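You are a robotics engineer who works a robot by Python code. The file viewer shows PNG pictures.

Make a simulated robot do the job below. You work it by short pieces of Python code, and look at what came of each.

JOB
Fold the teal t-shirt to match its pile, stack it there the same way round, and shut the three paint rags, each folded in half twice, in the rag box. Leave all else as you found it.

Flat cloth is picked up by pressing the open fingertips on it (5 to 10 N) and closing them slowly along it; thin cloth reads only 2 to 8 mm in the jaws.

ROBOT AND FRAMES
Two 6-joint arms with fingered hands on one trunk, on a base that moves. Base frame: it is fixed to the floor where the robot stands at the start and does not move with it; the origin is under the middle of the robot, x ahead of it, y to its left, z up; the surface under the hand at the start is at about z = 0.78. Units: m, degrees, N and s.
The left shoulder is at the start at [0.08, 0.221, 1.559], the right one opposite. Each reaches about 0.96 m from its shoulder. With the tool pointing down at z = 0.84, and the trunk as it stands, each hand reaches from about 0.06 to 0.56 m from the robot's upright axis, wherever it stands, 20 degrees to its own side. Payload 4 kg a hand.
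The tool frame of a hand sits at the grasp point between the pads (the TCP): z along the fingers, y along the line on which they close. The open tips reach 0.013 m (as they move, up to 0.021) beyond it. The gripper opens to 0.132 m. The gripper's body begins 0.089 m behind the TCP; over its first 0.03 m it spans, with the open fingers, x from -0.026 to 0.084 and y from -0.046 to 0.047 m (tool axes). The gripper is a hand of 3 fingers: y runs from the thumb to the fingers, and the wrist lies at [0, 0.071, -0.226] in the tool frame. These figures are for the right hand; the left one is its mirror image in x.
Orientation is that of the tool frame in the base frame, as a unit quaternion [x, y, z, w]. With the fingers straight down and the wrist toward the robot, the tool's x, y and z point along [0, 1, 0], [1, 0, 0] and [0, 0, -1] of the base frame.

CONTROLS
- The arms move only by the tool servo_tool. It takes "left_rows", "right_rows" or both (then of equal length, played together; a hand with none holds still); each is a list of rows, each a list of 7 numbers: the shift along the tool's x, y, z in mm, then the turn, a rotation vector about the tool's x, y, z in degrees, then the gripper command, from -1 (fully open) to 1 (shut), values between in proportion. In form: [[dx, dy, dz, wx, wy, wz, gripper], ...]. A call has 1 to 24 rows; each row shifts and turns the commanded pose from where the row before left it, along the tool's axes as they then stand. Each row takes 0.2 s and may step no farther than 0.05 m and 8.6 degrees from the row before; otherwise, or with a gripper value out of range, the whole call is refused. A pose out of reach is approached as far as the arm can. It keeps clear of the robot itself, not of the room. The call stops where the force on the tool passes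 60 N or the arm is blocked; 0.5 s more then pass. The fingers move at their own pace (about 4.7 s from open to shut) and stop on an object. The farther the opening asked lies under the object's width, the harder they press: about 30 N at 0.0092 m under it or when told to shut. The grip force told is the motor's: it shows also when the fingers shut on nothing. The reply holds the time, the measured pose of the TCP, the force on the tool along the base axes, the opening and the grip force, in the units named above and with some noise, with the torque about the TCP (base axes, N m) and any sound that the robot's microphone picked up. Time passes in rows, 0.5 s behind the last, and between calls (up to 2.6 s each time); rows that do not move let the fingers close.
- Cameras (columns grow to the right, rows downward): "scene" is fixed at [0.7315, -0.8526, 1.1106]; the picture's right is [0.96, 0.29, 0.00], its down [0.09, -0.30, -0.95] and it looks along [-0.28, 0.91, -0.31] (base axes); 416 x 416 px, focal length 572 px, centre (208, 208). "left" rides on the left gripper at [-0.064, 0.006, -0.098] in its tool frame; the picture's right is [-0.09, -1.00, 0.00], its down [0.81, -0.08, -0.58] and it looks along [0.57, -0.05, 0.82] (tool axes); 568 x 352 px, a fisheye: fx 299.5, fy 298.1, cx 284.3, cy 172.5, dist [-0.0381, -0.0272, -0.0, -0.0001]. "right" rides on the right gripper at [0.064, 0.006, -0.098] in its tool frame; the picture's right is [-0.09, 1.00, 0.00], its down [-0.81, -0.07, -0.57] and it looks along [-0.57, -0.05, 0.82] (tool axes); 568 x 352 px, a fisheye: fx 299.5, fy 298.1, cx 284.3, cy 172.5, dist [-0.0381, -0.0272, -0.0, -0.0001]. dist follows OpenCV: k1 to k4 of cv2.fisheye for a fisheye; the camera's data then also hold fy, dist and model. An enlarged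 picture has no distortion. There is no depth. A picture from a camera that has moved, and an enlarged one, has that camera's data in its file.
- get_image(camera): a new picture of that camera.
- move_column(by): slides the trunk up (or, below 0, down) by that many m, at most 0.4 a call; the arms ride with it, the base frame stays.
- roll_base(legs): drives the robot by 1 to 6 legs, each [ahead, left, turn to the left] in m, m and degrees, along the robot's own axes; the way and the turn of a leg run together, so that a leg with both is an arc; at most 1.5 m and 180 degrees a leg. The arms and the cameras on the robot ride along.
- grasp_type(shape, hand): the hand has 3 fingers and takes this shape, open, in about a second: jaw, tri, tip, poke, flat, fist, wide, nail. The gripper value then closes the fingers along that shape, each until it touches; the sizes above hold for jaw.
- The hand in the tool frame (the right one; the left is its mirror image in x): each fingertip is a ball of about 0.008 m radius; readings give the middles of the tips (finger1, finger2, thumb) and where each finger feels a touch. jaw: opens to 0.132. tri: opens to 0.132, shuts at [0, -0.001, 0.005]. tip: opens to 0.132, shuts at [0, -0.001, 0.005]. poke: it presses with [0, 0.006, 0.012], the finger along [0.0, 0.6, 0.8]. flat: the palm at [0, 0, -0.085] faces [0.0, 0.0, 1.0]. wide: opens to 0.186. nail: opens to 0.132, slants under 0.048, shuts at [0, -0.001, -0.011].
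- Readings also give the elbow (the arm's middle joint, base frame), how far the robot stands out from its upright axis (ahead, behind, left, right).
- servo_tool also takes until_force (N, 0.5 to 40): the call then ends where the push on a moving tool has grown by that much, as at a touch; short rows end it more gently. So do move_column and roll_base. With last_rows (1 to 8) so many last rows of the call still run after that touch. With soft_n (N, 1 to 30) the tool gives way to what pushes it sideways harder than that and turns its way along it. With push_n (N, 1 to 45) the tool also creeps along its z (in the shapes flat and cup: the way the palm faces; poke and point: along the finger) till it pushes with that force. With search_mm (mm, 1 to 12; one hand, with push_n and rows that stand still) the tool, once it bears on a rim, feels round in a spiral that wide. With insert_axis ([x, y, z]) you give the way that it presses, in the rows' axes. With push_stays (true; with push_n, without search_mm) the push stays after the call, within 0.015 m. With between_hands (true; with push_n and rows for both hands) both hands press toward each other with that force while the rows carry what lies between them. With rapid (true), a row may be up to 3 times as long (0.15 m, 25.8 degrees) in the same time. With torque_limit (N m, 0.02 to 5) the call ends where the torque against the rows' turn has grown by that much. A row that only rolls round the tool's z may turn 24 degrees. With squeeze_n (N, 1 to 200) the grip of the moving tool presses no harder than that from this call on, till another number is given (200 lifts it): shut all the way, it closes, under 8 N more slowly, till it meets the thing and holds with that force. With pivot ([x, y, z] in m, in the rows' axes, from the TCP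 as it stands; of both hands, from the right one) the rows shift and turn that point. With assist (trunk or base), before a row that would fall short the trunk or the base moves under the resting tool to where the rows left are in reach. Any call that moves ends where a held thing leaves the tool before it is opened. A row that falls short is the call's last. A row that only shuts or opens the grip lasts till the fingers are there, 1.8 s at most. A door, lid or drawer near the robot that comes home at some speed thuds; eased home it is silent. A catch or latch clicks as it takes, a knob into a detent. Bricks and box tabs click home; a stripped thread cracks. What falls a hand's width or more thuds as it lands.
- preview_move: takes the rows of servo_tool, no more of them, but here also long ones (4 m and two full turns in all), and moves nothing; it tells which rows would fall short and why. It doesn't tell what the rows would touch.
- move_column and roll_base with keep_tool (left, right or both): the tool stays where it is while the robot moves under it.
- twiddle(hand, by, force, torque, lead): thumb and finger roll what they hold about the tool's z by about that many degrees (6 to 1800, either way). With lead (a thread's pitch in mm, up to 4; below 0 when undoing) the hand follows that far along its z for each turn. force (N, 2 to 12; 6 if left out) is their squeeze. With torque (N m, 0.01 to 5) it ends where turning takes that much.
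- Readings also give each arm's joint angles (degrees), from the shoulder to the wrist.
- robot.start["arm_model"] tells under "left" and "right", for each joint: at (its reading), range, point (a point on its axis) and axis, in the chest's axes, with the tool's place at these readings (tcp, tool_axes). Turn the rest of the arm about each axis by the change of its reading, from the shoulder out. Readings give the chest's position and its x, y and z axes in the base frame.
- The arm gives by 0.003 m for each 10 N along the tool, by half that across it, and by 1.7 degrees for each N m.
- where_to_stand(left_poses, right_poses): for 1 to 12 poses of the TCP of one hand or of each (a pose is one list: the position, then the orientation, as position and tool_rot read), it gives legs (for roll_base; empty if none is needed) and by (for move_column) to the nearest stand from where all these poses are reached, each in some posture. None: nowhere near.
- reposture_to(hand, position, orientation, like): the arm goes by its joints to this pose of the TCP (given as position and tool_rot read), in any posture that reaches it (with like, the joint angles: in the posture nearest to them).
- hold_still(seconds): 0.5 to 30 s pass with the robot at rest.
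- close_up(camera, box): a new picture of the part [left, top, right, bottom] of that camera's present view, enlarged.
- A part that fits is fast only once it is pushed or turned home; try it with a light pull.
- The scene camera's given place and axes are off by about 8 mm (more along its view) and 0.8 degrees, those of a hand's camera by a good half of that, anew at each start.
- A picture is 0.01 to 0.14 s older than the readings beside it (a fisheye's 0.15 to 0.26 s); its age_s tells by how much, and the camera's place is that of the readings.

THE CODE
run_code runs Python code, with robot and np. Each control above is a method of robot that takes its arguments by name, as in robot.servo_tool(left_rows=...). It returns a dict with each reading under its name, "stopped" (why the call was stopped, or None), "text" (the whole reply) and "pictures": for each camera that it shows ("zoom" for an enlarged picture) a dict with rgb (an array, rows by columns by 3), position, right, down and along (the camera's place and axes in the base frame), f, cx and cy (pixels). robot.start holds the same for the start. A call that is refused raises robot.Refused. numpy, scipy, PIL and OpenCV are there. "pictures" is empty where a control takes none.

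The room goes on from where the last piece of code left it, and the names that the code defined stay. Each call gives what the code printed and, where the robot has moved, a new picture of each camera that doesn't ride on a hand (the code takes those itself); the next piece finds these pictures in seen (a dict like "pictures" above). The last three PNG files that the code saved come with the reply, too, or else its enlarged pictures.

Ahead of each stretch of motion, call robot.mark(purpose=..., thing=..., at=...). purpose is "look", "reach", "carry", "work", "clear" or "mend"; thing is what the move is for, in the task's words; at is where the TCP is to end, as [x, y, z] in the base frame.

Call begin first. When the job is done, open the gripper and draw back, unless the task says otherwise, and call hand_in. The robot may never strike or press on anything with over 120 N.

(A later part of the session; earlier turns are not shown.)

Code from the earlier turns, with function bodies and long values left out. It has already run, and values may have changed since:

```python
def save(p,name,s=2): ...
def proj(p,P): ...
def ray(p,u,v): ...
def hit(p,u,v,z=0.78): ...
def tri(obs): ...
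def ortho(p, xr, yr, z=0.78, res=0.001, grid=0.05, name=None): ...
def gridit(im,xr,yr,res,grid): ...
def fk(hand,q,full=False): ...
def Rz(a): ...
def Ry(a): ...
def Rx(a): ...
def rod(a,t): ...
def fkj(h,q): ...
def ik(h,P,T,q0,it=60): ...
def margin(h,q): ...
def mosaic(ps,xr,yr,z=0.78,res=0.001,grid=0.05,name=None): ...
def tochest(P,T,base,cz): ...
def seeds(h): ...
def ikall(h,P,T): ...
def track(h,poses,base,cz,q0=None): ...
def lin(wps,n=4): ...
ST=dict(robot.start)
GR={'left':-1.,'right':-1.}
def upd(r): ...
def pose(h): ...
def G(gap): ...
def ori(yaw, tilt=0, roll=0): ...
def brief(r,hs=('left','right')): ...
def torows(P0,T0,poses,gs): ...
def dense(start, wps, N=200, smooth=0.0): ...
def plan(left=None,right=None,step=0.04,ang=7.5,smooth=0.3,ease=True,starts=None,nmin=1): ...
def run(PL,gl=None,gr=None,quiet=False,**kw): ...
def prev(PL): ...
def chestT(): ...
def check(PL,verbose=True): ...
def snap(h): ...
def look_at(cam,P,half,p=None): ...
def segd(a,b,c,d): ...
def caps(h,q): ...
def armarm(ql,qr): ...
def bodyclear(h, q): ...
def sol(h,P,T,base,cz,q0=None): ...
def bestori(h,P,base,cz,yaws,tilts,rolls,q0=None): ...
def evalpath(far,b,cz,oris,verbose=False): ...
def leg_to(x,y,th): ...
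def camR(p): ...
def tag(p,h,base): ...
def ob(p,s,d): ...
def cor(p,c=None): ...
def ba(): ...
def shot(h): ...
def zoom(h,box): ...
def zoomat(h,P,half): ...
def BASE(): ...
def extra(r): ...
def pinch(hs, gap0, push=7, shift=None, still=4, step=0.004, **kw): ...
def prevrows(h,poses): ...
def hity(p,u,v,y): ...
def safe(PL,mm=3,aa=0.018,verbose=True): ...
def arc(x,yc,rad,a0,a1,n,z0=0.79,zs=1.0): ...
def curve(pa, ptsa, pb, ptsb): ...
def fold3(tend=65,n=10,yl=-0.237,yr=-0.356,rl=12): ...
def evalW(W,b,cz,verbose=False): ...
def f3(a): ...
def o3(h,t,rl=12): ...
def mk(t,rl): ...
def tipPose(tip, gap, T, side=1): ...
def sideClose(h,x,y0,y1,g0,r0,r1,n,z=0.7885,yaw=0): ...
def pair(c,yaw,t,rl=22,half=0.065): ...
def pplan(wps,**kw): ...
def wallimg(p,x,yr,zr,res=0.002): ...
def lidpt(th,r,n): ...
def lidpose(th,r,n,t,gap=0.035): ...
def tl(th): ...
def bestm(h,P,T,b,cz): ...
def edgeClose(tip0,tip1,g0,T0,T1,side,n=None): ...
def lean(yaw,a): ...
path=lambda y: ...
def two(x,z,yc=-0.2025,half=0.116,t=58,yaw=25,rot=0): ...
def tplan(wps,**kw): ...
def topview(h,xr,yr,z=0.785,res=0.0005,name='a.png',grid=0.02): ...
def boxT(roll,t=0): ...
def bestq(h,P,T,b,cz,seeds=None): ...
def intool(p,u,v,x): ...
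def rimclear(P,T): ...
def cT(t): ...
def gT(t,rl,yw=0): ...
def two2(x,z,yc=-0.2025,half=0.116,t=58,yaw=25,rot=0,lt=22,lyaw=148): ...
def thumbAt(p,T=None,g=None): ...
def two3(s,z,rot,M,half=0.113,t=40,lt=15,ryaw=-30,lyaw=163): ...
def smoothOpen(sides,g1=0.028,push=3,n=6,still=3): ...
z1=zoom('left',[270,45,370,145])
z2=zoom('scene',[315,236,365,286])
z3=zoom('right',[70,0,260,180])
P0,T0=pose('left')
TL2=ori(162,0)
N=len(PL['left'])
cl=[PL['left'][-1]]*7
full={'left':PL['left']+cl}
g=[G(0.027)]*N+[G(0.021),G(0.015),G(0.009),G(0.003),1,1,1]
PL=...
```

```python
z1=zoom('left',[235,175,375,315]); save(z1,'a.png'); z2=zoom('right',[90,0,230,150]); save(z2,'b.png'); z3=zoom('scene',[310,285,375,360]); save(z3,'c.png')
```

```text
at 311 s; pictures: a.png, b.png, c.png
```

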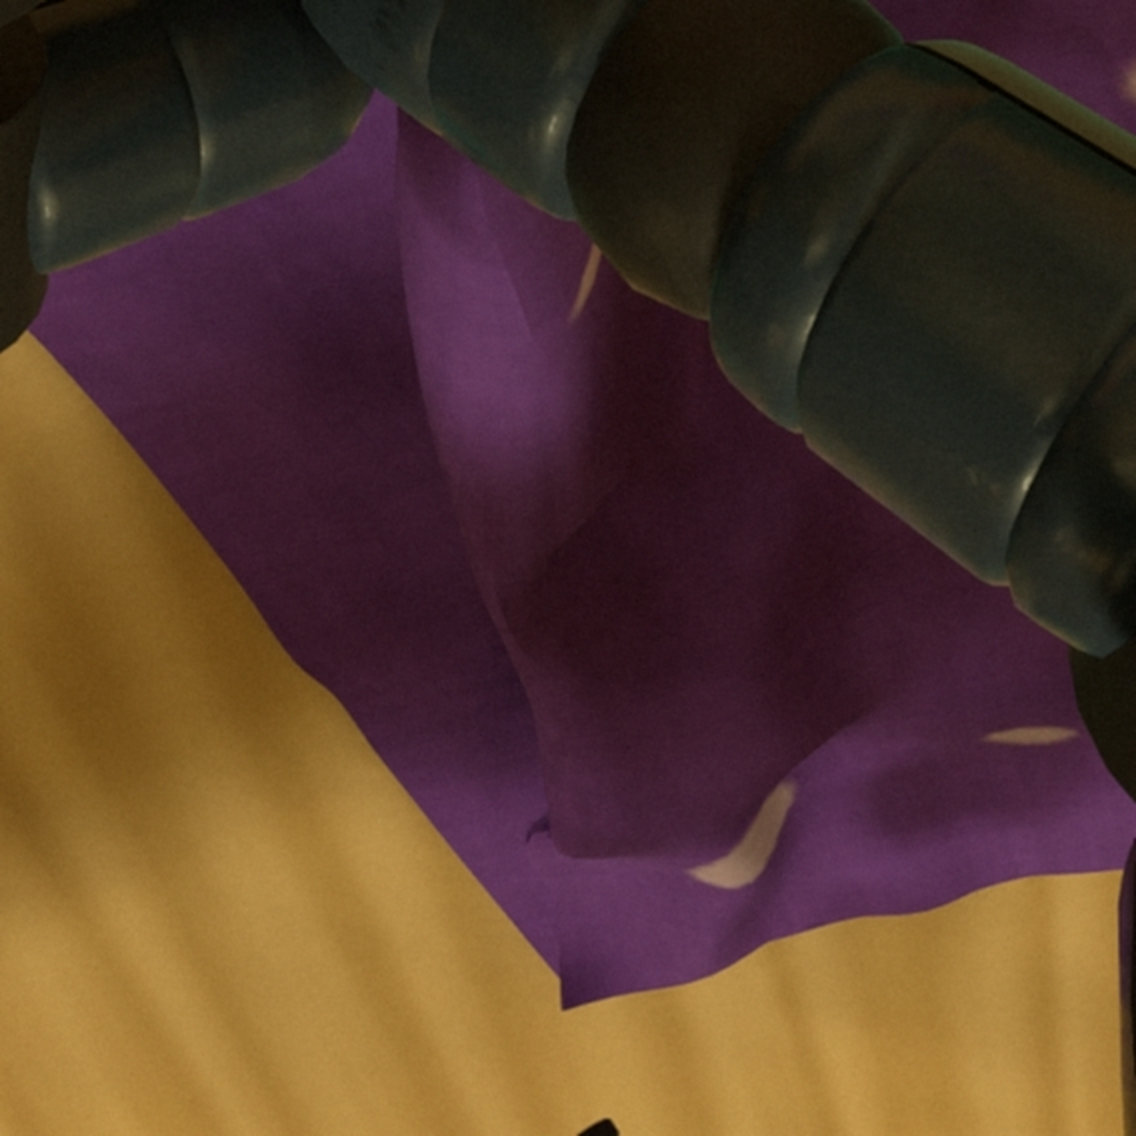

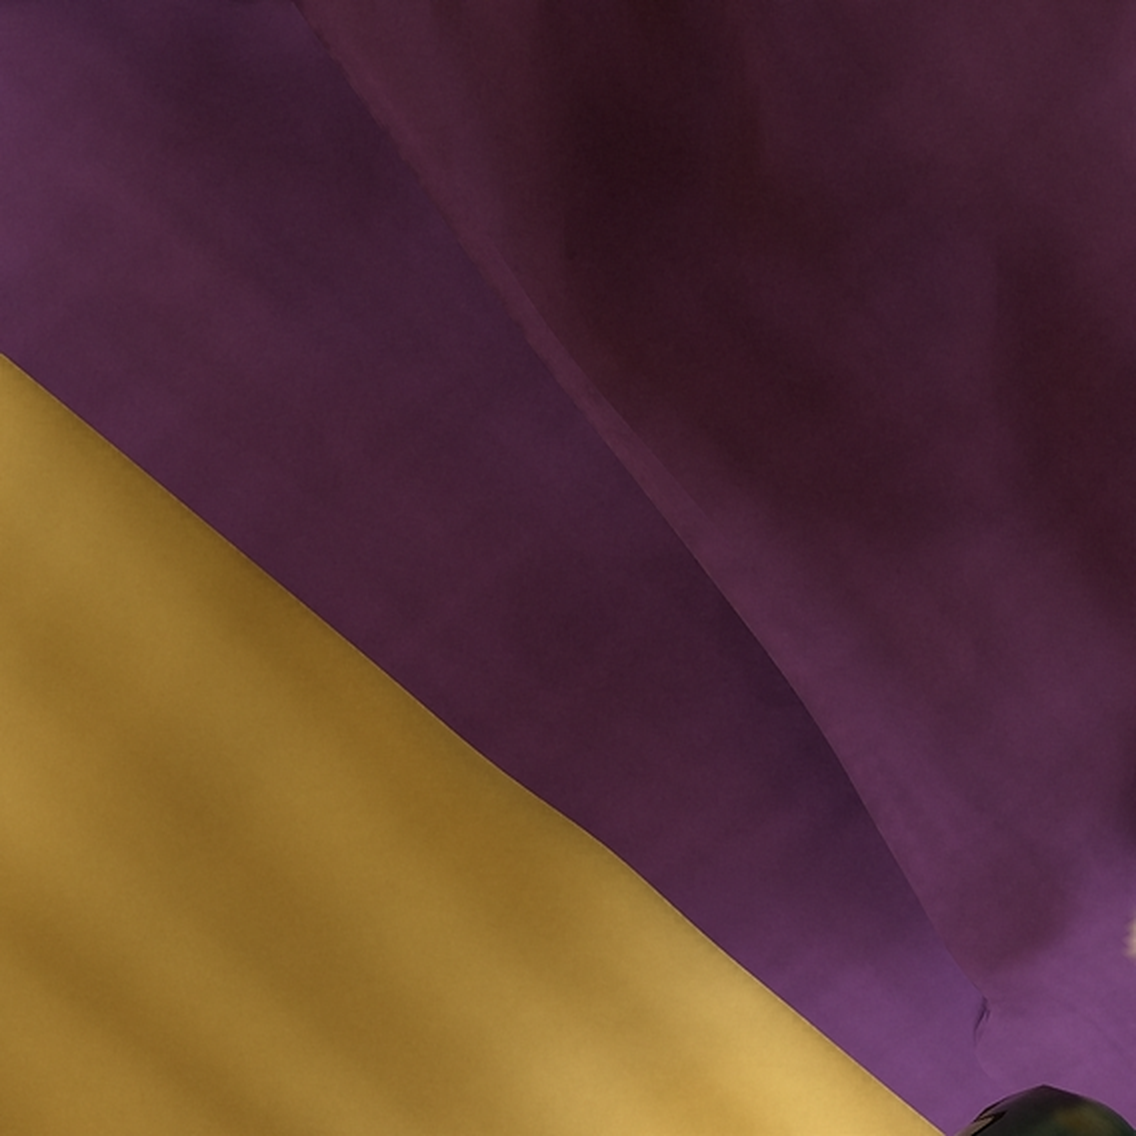

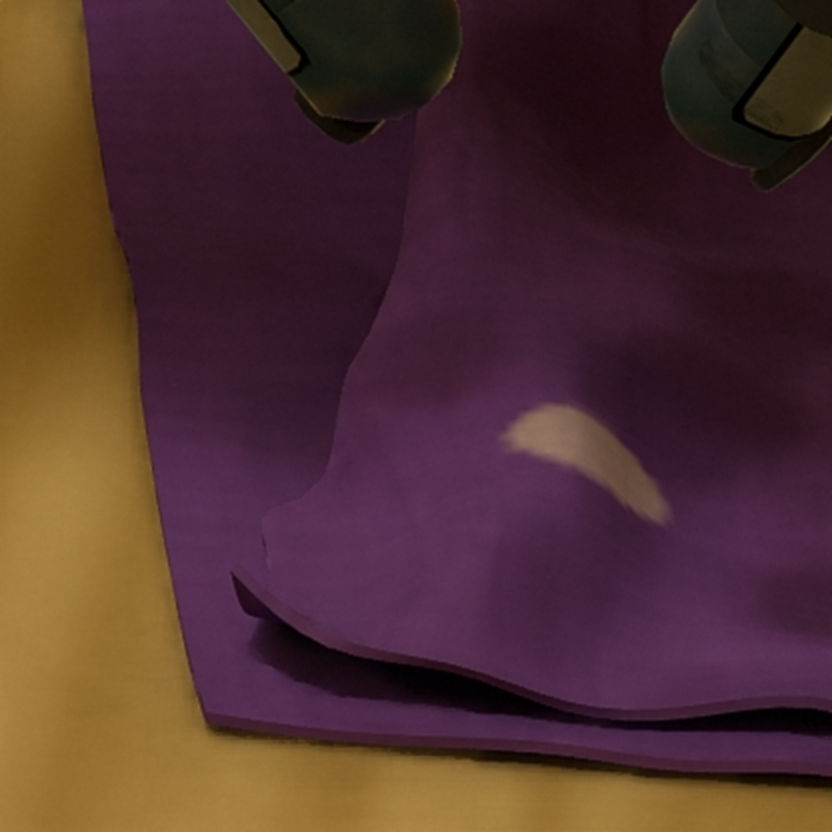

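```python
Pr,Tr=pose('right')
Pp,_=tipPose([0.707,-0.293,0.797],0.027,Tr,side=-1)
PL,_=plan(right=[(Pp+[0,0,0.015],Tr),(Pp,Tr)],step=0.014,smooth=0.2)
if safe(PL):
    robot.mark(purpose='mend',thing='purple paint rag',at=[float(a) for a in Pp])
    r=run(PL)
    d=Tr.T@np.array([0,0,-2.0])
    r=upd(robot.servo_tool(right_rows=[[*map(float,d),0,0,0,GR['right']]]*6,until_force=3)); brief(r,('right',)); extra(r)
    PL,_=plan(left=[(np.array([0.704,-0.058,0.852]),ori(162,3))],step=0.006)
    r=run(PL); brief(r,('right',))
    pl=shot('left'); save(pl,'a.png'); pr=shot('right'); save(pr,'b.png'); zs=zoom('scene',[286,190,416,370]); save(zs,'c.png')
```

```text
right rows 5 min margin 6 bad [] end q [ -15.   12.    0.   76.   17. -104.   37.]
arm-arm min 0.096 at 0
t=312.0 stopped=None
  right p=[0.7254, -0.3009, 0.8075] F=[0.6, -1.3, 0.4] gap=0.0271 gf=0.1 q=[-15.6, 11.8, 0.0, 76.7, 16.9, -103.8, 37.0]
t=313.4 stopped=stopped in row 5 (right hand): the force on the tool changed by as much as was asked; the commanded pose now lies on the row's line, as far along as the tool got
  right p=[0.7252, -0.3008, 0.8033] F=[0.3, -1.4, 1.4] gap=0.0278 gf=0.1 q=[-15.6, 11.9, 0.0, 75.9, 16.9, -103.2, 36.8]
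  >> ['stops so far: 1', "stopped in row 5 (right hand): the force on the tool changed by as much as was asked; the commanded pose now lies on the row's line, as far along as the tool got"]
t=314.9 stopped=None
  left p=[0.7041, -0.0576, 0.8521] F=[0.6, -0.5, -0.3] gap=0.0076 gf=30.1 q=[-6.2, -5.2, 0.0, 101.7, 9.0, -54.4, 165.1]
t=314.9 stopped=None
  right p=[0.7252, -0.3006, 0.8033] F=[0.7, -1.3, 0.8] gap=0.029 gf=0.1 q=[-15.6, 11.9, 0.0, 75.8, 16.9, -103.1, 36.8]
at 315 s; pictures: scene, a.png, b.png, c.png
```

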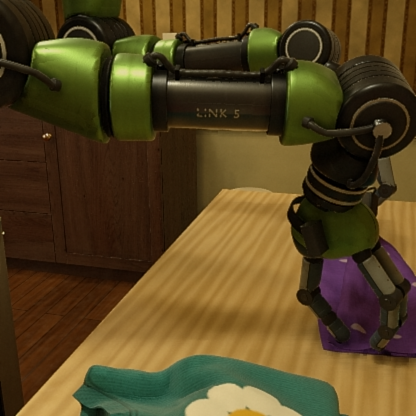

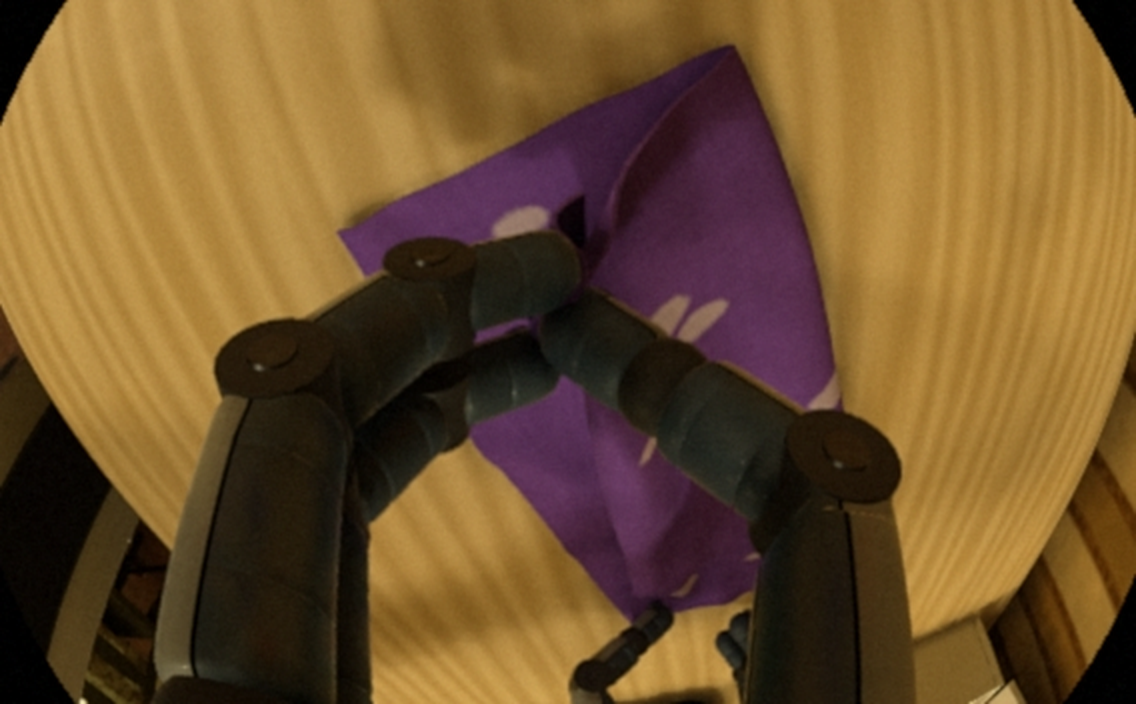

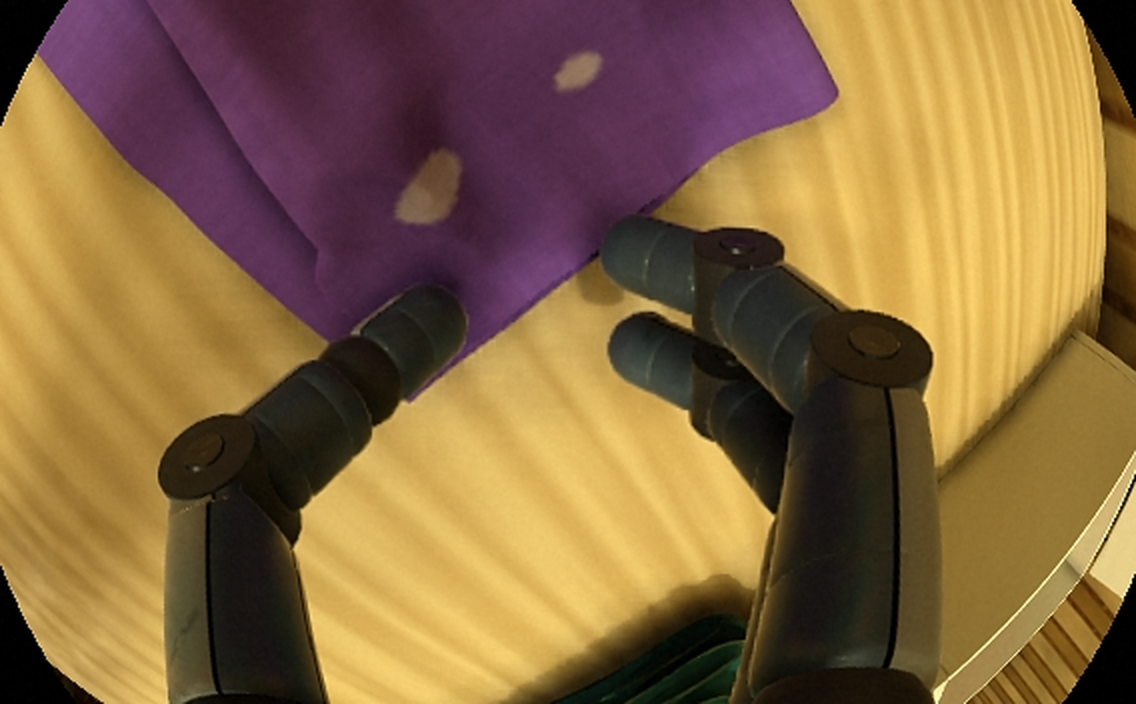

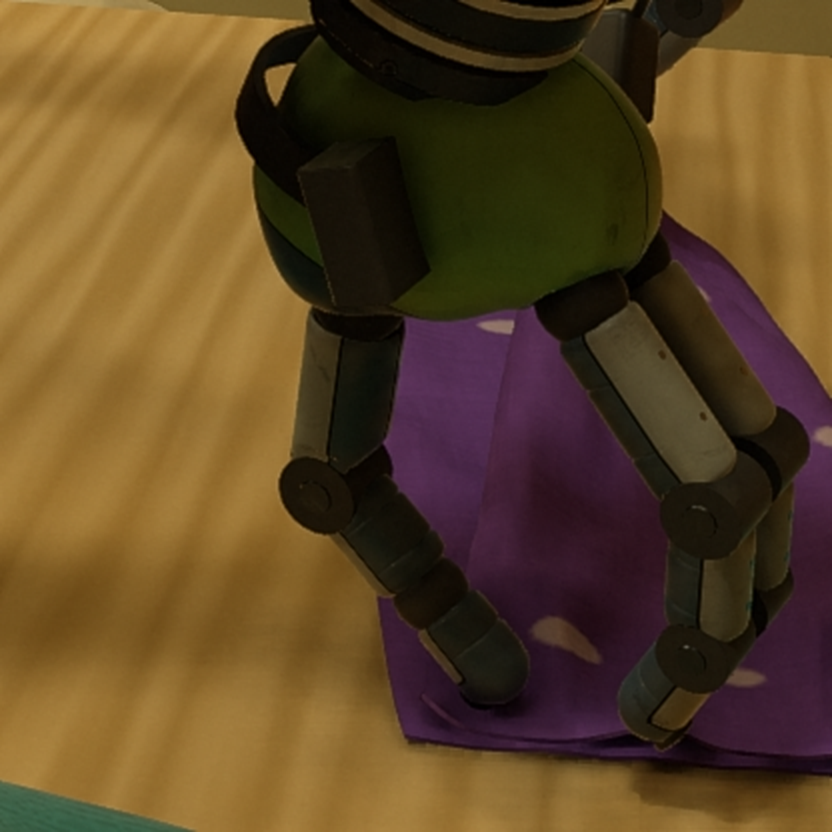

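```python
Pl,Tl=pose('left')
rel=[(Pl+Tl[:,1]*0.003*k+np.array([0,0,-0.001*k]),Tl) for k in range(1,8)]
PL={'left':rel+[rel[-1]]*2}; gs=[G(g) for g in (0.008,0.014,0.02,0.026,0.032,0.038,0.04,0.04,0.04)]
robot.mark(purpose='clear',thing='purple paint rag',at=[float(a) for a in rel[-1][0]])
r=run(PL,gl=gs)
pl=shot('left'); save(pl,'a.png'); pr=shot('right'); save(pr,'b.png'); zs=zoom('scene',[286,190,416,370]); save(zs,'c.png')
```

```text
t=317.4 stopped=None
  left p=[0.6836, -0.0509, 0.8443] F=[0.1, -0.4, 0.5] gap=0.0394 gf=0.0 q=[-5.4, -8.4, 0.0, 103.5, 9.8, -53.1, 163.9]
at 317 s; pictures: scene, a.png, b.png, c.png
```

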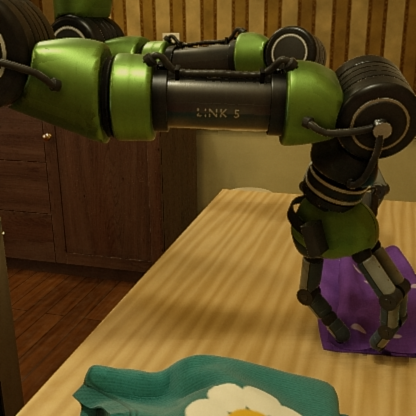

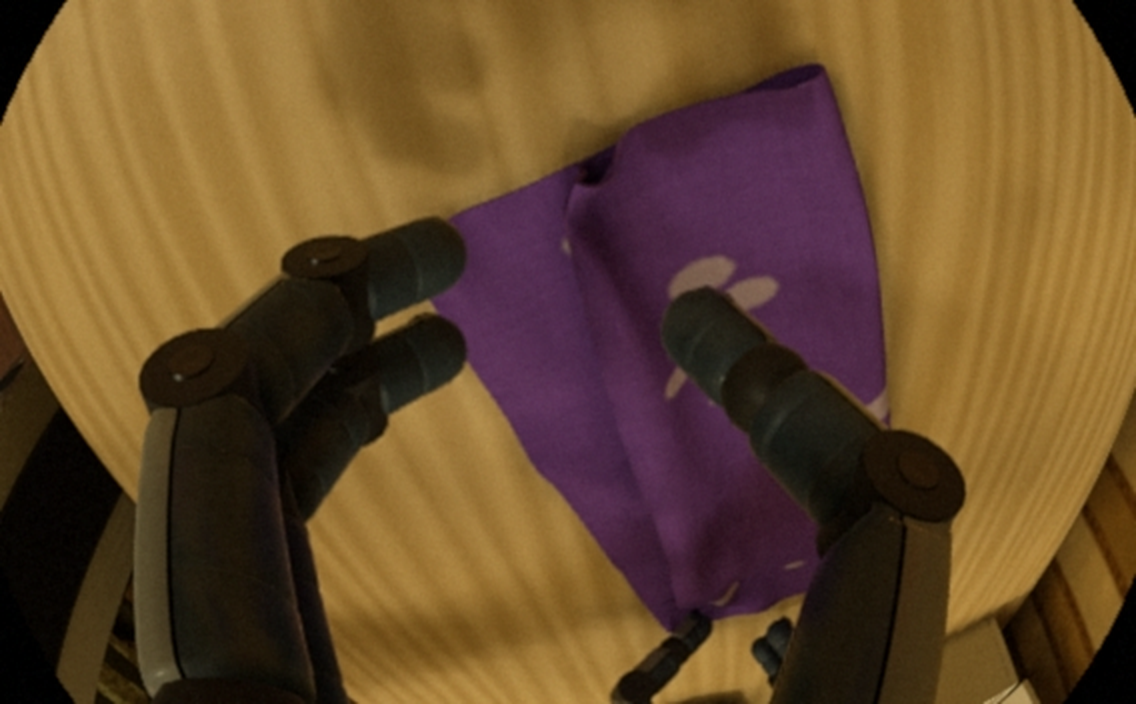

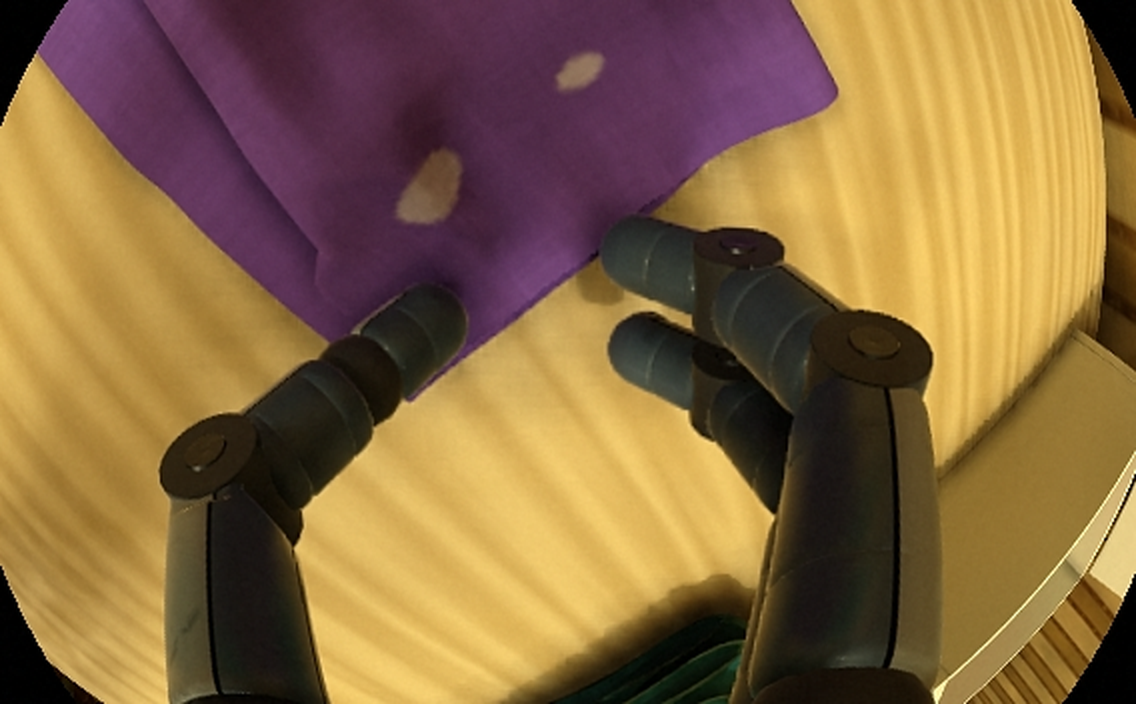

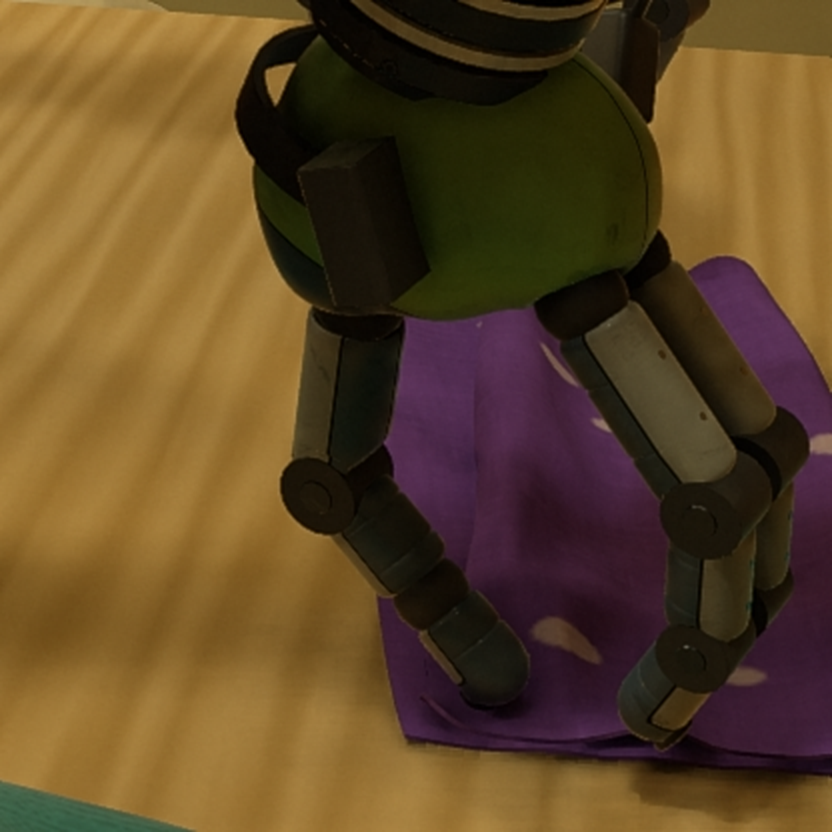

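```python
z1=zoom('left',[255,45,345,135]); save(z1,'a.png'); z2=zoom('left',[240,110,400,320]); save(z2,'b.png')
_=mosaic([zoom('left',[200,20,460,200]),zoom('left',[220,130,460,330])],(0.60,0.84),(-0.34,0.0),z=0.786,res=0.0004,grid=0.02,name='c.png')
```

```text
at 317 s; pictures: a.png, b.png, c.png
```

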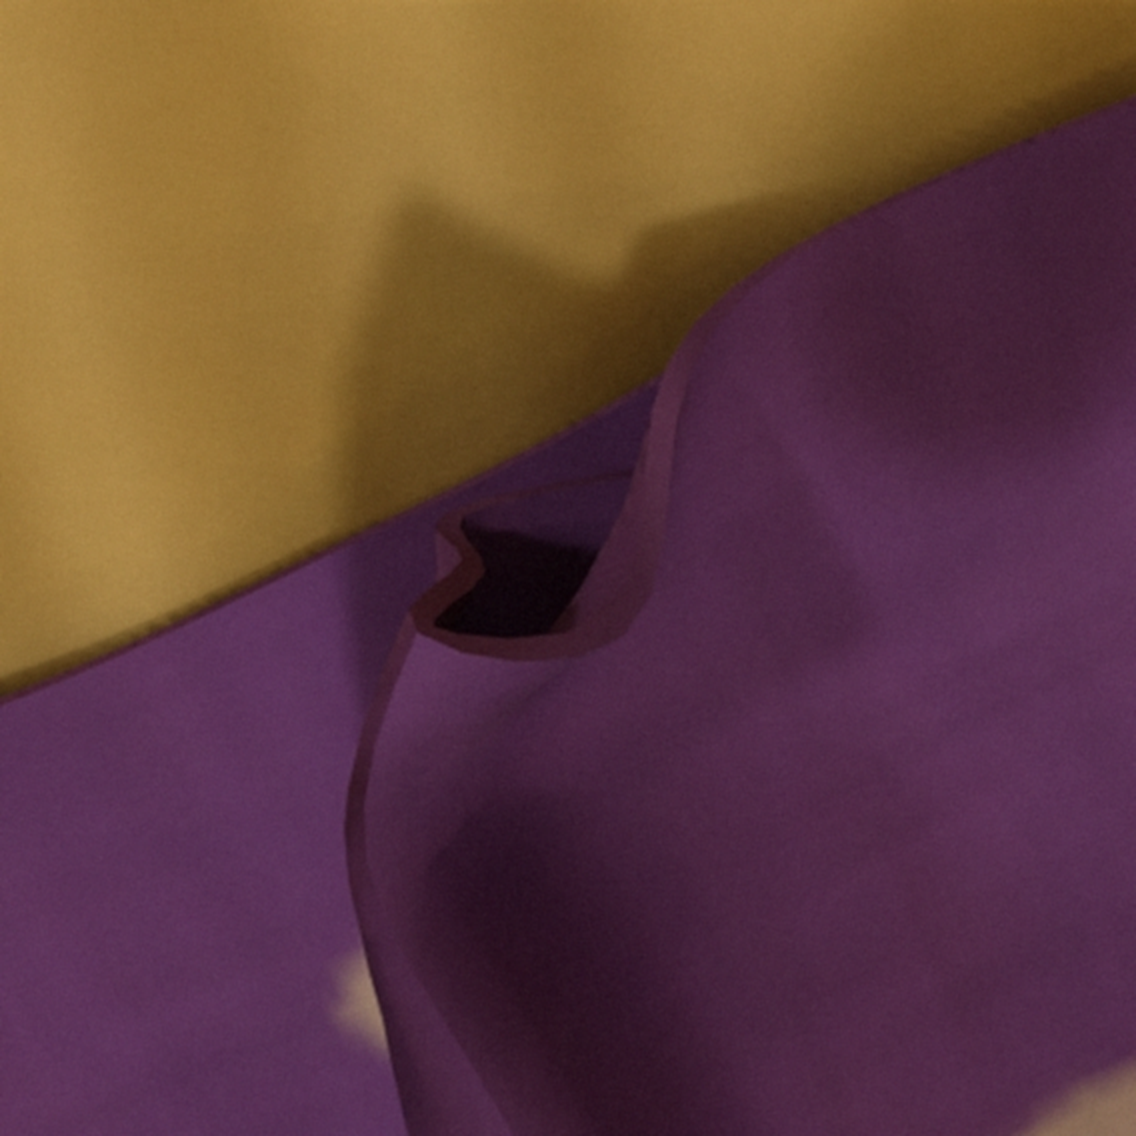

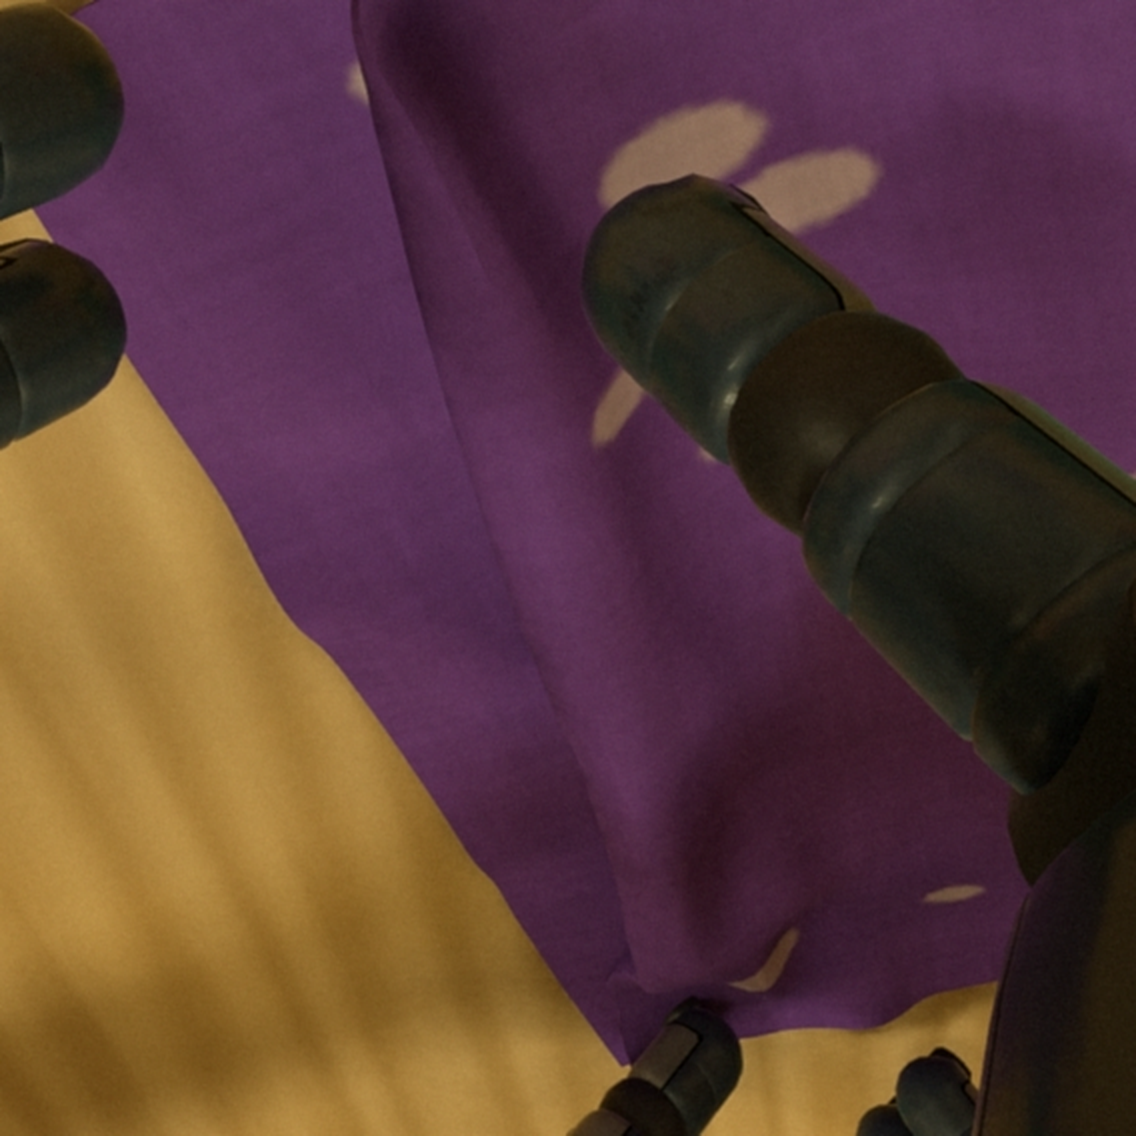

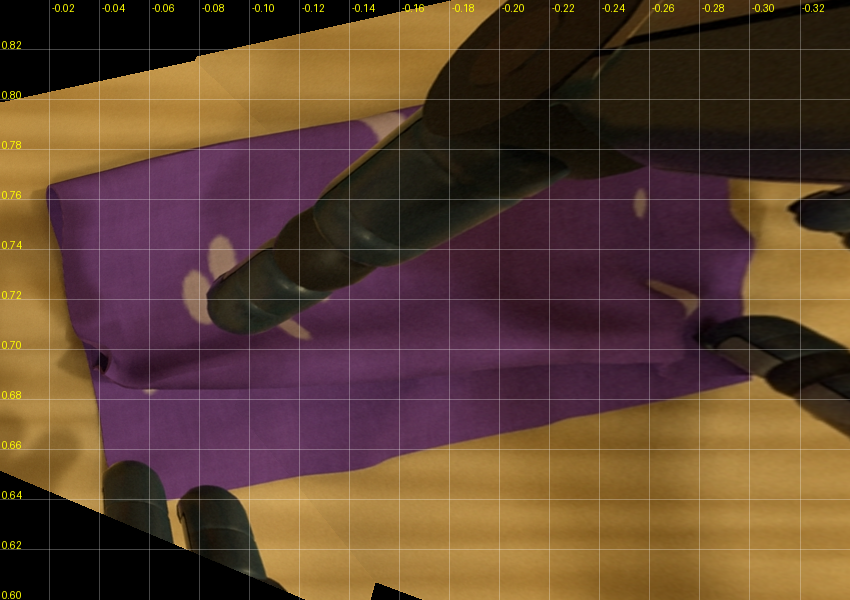

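```python
def lT(yaw,t): return Rz(yaw-180)@ori(180,t)
for bb in [(0.284,-0.40),(0.25,-0.40),(0.21,-0.40)]:
    b=(bb[0],bb[1],0.5); print(bb)
    for yaw in (185,193):
        for t,z in ((5,0.80),(-20,0.83),(-40,0.82)):
            print('  L',yaw,t,[(m,[int(a) for a in q]) for m,q in bestq('left',[0.695,-0.058,z],lT(yaw,t),b,1.45)][:1],bestm('left',np.array([0.695,-0.058,z]),lT(yaw,t),b,1.45))
    print('  R mid pinch',[(m,[int(a) for a in q]) for m,q in bestq('right',[0.726,-0.165,0.795],ori(-77,0),b,1.45)][:1],bestm('right',np.array([0.726,-0.165,0.795]),ori(-77,0),b,1.45),bestm('right',np.array([0.74,-0.2,0.95]),ori(-77,5),b,1.45))
    print('  R box',[bestm('right',np.array(P),boxT(rl,t),b,1.45) for P,rl,t in [([0.888,-0.465,0.948],8,4),([0.892,-0.60,0.885],30,3),([0.893,-0.642,0.845],25,2),([0.894,-0.68,0.82],14,2)]])
```

```text
(0.284, -0.4)
  L 185 5 [(20, [24, -16, 0, 102, 19, -45, 152])] 20
  L 185 -20 [(7, [19, -2, 0, 97, 5, -76, 165])] 7
  L 185 -40 [(4, [16, 10, 0, 77, 0, -88, 168])] 4
  L 193 5 [(5, [21, -17, 0, 103, 9, -42, 167])] 5
  L 193 -20 [] -3
  L 193 -40 [] -6
  R mid pinch [(29, [-45, 30, 0, 45, 40, -58, 106])] 29 30
  R box [22, 14, 17, 20]
(0.25, -0.4)
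  L 185 5 [(16, [21, -11, 0, 98, 17, -44, 156])] 16
  L 185 -20 [(5, [17, 3, 0, 92, 4, -75, 167])] 5
  L 185 -40 [(2, [15, 16, 0, 70, 0, -86, 170])] 2
  L 193 5 [(1, [19, -12, 0, 99, 7, -42, 171])] 1
  L 193 -20 [] -7
  L 193 -40 [] -9
  R mid pinch [(16, [-43, 37, 0, 32, 43, -55, 99])] 16 34
  R box [24, 17, -12, -7]
(0.21, -0.4)
  L 185 5 [(13, [19, -6, 0, 93, 14, -44, 159])] 13
  L 185 -20 [(3, [15, 9, 0, 84, 4, -74, 169])] 3
  L 185 -40 [(1, [14, 23, 0, 59, 0, -82, 171])] 1
  L 193 5 [] -4
  L 193 -20 [] -11
  L 193 -40 [] -12
  R mid pinch [] -14 35
  R box [27, -15, -99, -24]
at 317 s; pictures: none, as the robot has not moved
```

```python
Pr,Tr=pose('right')
PL,_=plan(right=[(Pr+[0,0,0.04],Tr),(np.array([0.745,-0.29,0.90]),ori(-70,15))],left=[(np.array([0.688,-0.054,0.85]),ori(162,3)),(np.array([0.693,-0.056,0.852]),ori(162,3))],step=0.02,ang=7,smooth=0.2)
if safe(PL):
    robot.mark(purpose='mend',thing='purple paint rag',at=[0.693,-0.056,0.852])
    r=run(PL,gr=G(0.04))
    r=upd(robot.roll_base(legs=[leg_to(0.282,-0.40,0.5)],keep_tool='both')); brief(r); extra(r); print(ST['robot x, y, heading'],ST['chest position'])
    z1=zoom('left',[245,45,335,135]); save(z1,'a.png'); z2=zoom('scene',[310,225,380,295]); save(z2,'b.png'); save(shot('right'),'c.png')
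```

```text
left rows 11 min margin 7 bad [] end q [ -6.  -6.   0. 103.   9. -54. 165.]
right rows 11 min margin 6 bad [] end q [-11.   9.   0.  93.  37. -94.  81.]
arm-arm min 0.122 at 7
t=320.1 stopped=None
  left p=[0.6927, -0.0563, 0.8511] F=[-0.4, 0.1, -0.1] gap=0.0394 gf=0.0 q=[-6.2, -6.9, 0.0, 103.2, 9.0, -54.2, 165.1]
  right p=[0.7451, -0.2899, 0.8997] F=[0.1, -1.2, 0.2] gap=0.0394 gf=0.0 q=[-11.0, 9.0, 0.0, 93.8, 36.7, -94.3, 81.7]
t=324.7 stopped=None
  left p=[0.6922, -0.0557, 0.851] F=[0.0, -0.1, 0.1] gap=0.0394 gf=0.0 q=[28.2, -14.1, 0.0, 109.7, 32.4, -66.5, 127.3]
  right p=[0.7436, -0.29, 0.9002] F=[0.3, -0.8, 0.3] gap=0.0394 gf=0.0 q=[-36.3, 7.8, 0.0, 95.3, 29.8, -80.7, 102.9]
  >> ['stops so far: 1']
[0.2811, -0.3958, 0.6] [0.282, -0.3932, 1.4507]
at 325 s; pictures: scene, a.png, b.png, c.png
```

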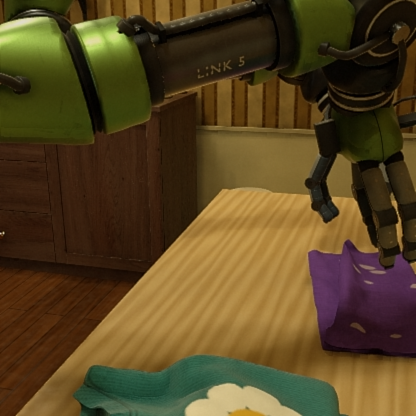

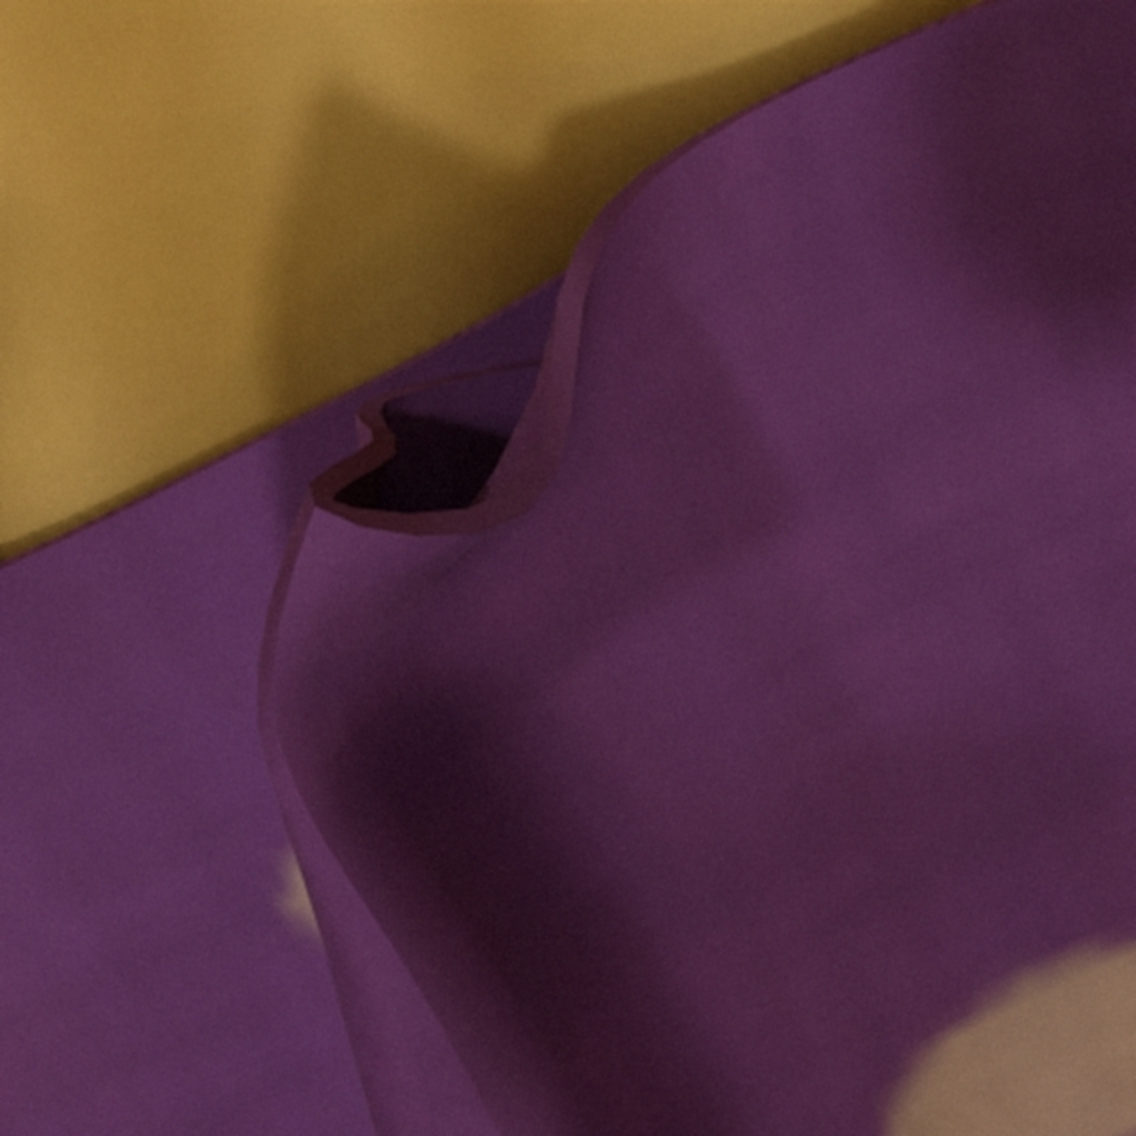

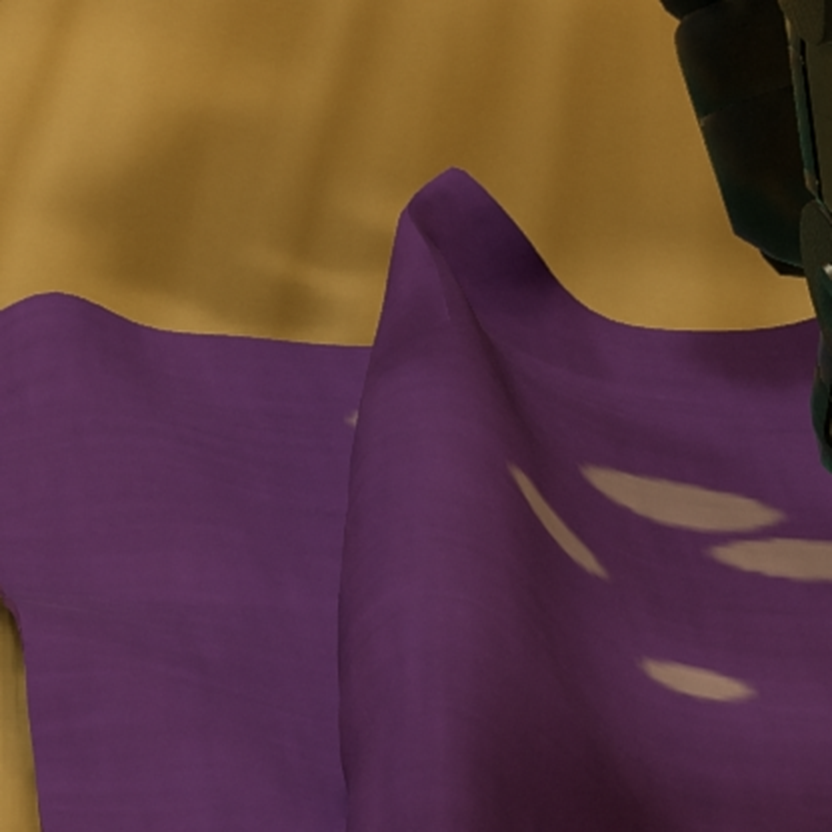

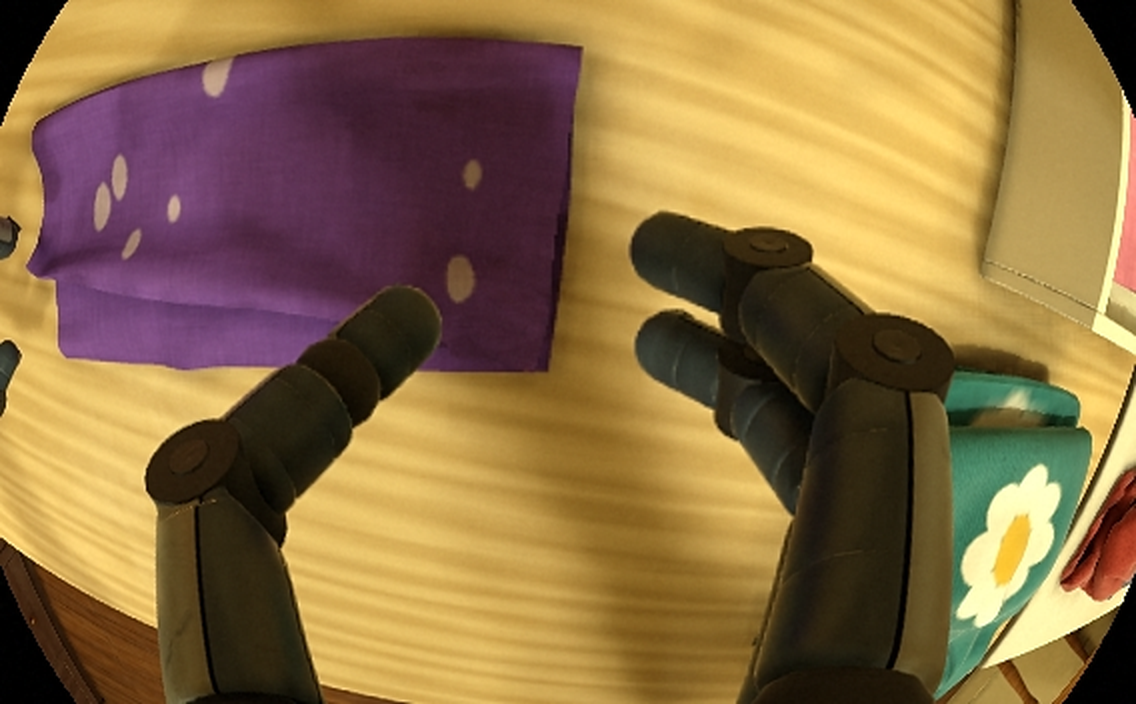

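```python
print('top',tri([(z2,227.5,84),(z1,225,265)]),'shoulder',tri([(z2,201.5,106),(z1,133,350)]))
_=curve(z1,[(140,400),(158,470),(185,565)],z2,[(201.5,106),(193,150),(180,210),(171,280),(170,350)])
pr=shot('right'); BL=hit(pr,32,177,0.782); BR=hit(pr,274.5,185.5,0.782); print('BL',BL,'BR',BR,'folds',hit(pr,18,63,0.787),hit(pr,291,23,0.787),'side',hit(z1,138,217,0.782),'far foot',hit(z1,310,95,0.787))
T1=lT(184,0); C=np.array([0.692,-0.056,0.7995])
PL,_=plan(left=[(C+[0,0,0.03],lT(181,0)),(C,T1)],step=0.014,smooth=0.2)
N=len(PL['left']); full={'left':PL['left']+[PL['left'][-1]]*7}; g=[G(0.03)]*N+[G(0.024),G(0.018),G(0.012),G(0.005),1,1,1]
PL2,_=plan(left=[(C+[0.002,0,0.028],lT(184,-10)),(C+[-0.004,-0.001,0.032],lT(182,-42))],step=0.012,ang=6,starts={'left':(C,T1)})
ok=safe({'left':full['left']+PL2['left']}); print(ok)
```

```text
top (array([ 0.6953, -0.0381,  0.8037]), [0.001207845827589203, 0.001207845827589451]) shoulder (array([ 0.6875, -0.0448,  0.7999]), [0.0010286378450996534, 0.0010286378450999564])
[ 0.6846 -0.0583  0.7772] 0.0012
[ 0.6849 -0.0653  0.7802] 0.0013
[ 0.6854 -0.075   0.7843] 0.0014
BL [ 0.6375 -0.0466  0.782 ] BR [ 0.6885 -0.3109  0.782 ] folds [ 0.7627 -0.0134  0.787 ] [ 0.8197 -0.2919  0.787 ] side [ 0.6886 -0.0384  0.782 ] far foot [ 0.707  -0.0301  0.787 ]
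left rows 22 min margin 5 bad [] end q [ 15.  10.   0.  79.  -1. -91. 167.]
arm-arm min 0.092 at 21
True
at 325 s; pictures: scene
```

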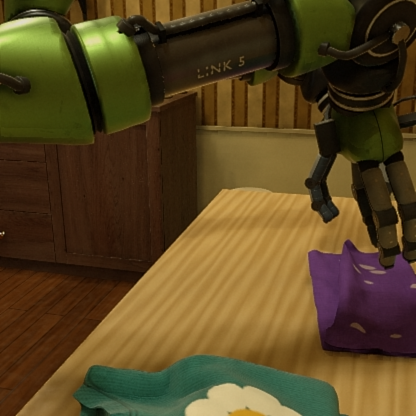

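```python
C=np.array([0.6955,-0.053,0.7995])
PL,_=plan(left=[(C+[0,0,0.03],lT(181,0)),(C,T1)],step=0.014,smooth=0.2)
N=len(PL['left']); full={'left':PL['left']+[PL['left'][-1]]*7}; g=[G(0.03)]*N+[G(0.024),G(0.018),G(0.012),G(0.005),1,1,1]
robot.mark(purpose='mend',thing='purple paint rag',at=[float(a) for a in C])
r=run(full,gl=g); print(ST['left_fingertips'])
PL2,_=plan(left=[(C+[0.002,0,0.028],lT(184,-10)),(C+[-0.004,-0.001,0.033],lT(182,-42))],step=0.012,ang=6)
if safe(PL2):
    r=run(PL2)
    save(shot('left'),'a.png'); z2=zoom('scene',[300,205,390,295]); save(z2,'b.png'); z1=zoom('left',[220,50,340,170]); save(z1,'c.png')
```

```text
t=328.8 stopped=None
  left p=[0.6956, -0.0533, 0.7994] F=[-0.3, -0.3, 0.5] gap=0.0066 gf=30.3 q=[22.9, -13.6, 0.0, 101.3, 16.3, -50.5, 154.4]
[[-0.0121, 0.0065, 0.0042], [0.0122, 0.0061, 0.0019], [-0.0005, -0.0059, 0.0005]]
left rows 9 min margin 6 bad [] end q [ 15.  11.   0.  78.  -1. -91. 166.]
arm-arm min 0.094 at 8
t=331.1 stopped=None
  left p=[0.6914, -0.054, 0.8331] F=[-1.7, -0.7, 0.2] gap=0.0066 gf=29.6 q=[15.2, 10.2, 0.0, 79.8, -0.6, -91.6, 166.2]
at 331 s; pictures: scene, a.png, b.png, c.png
```

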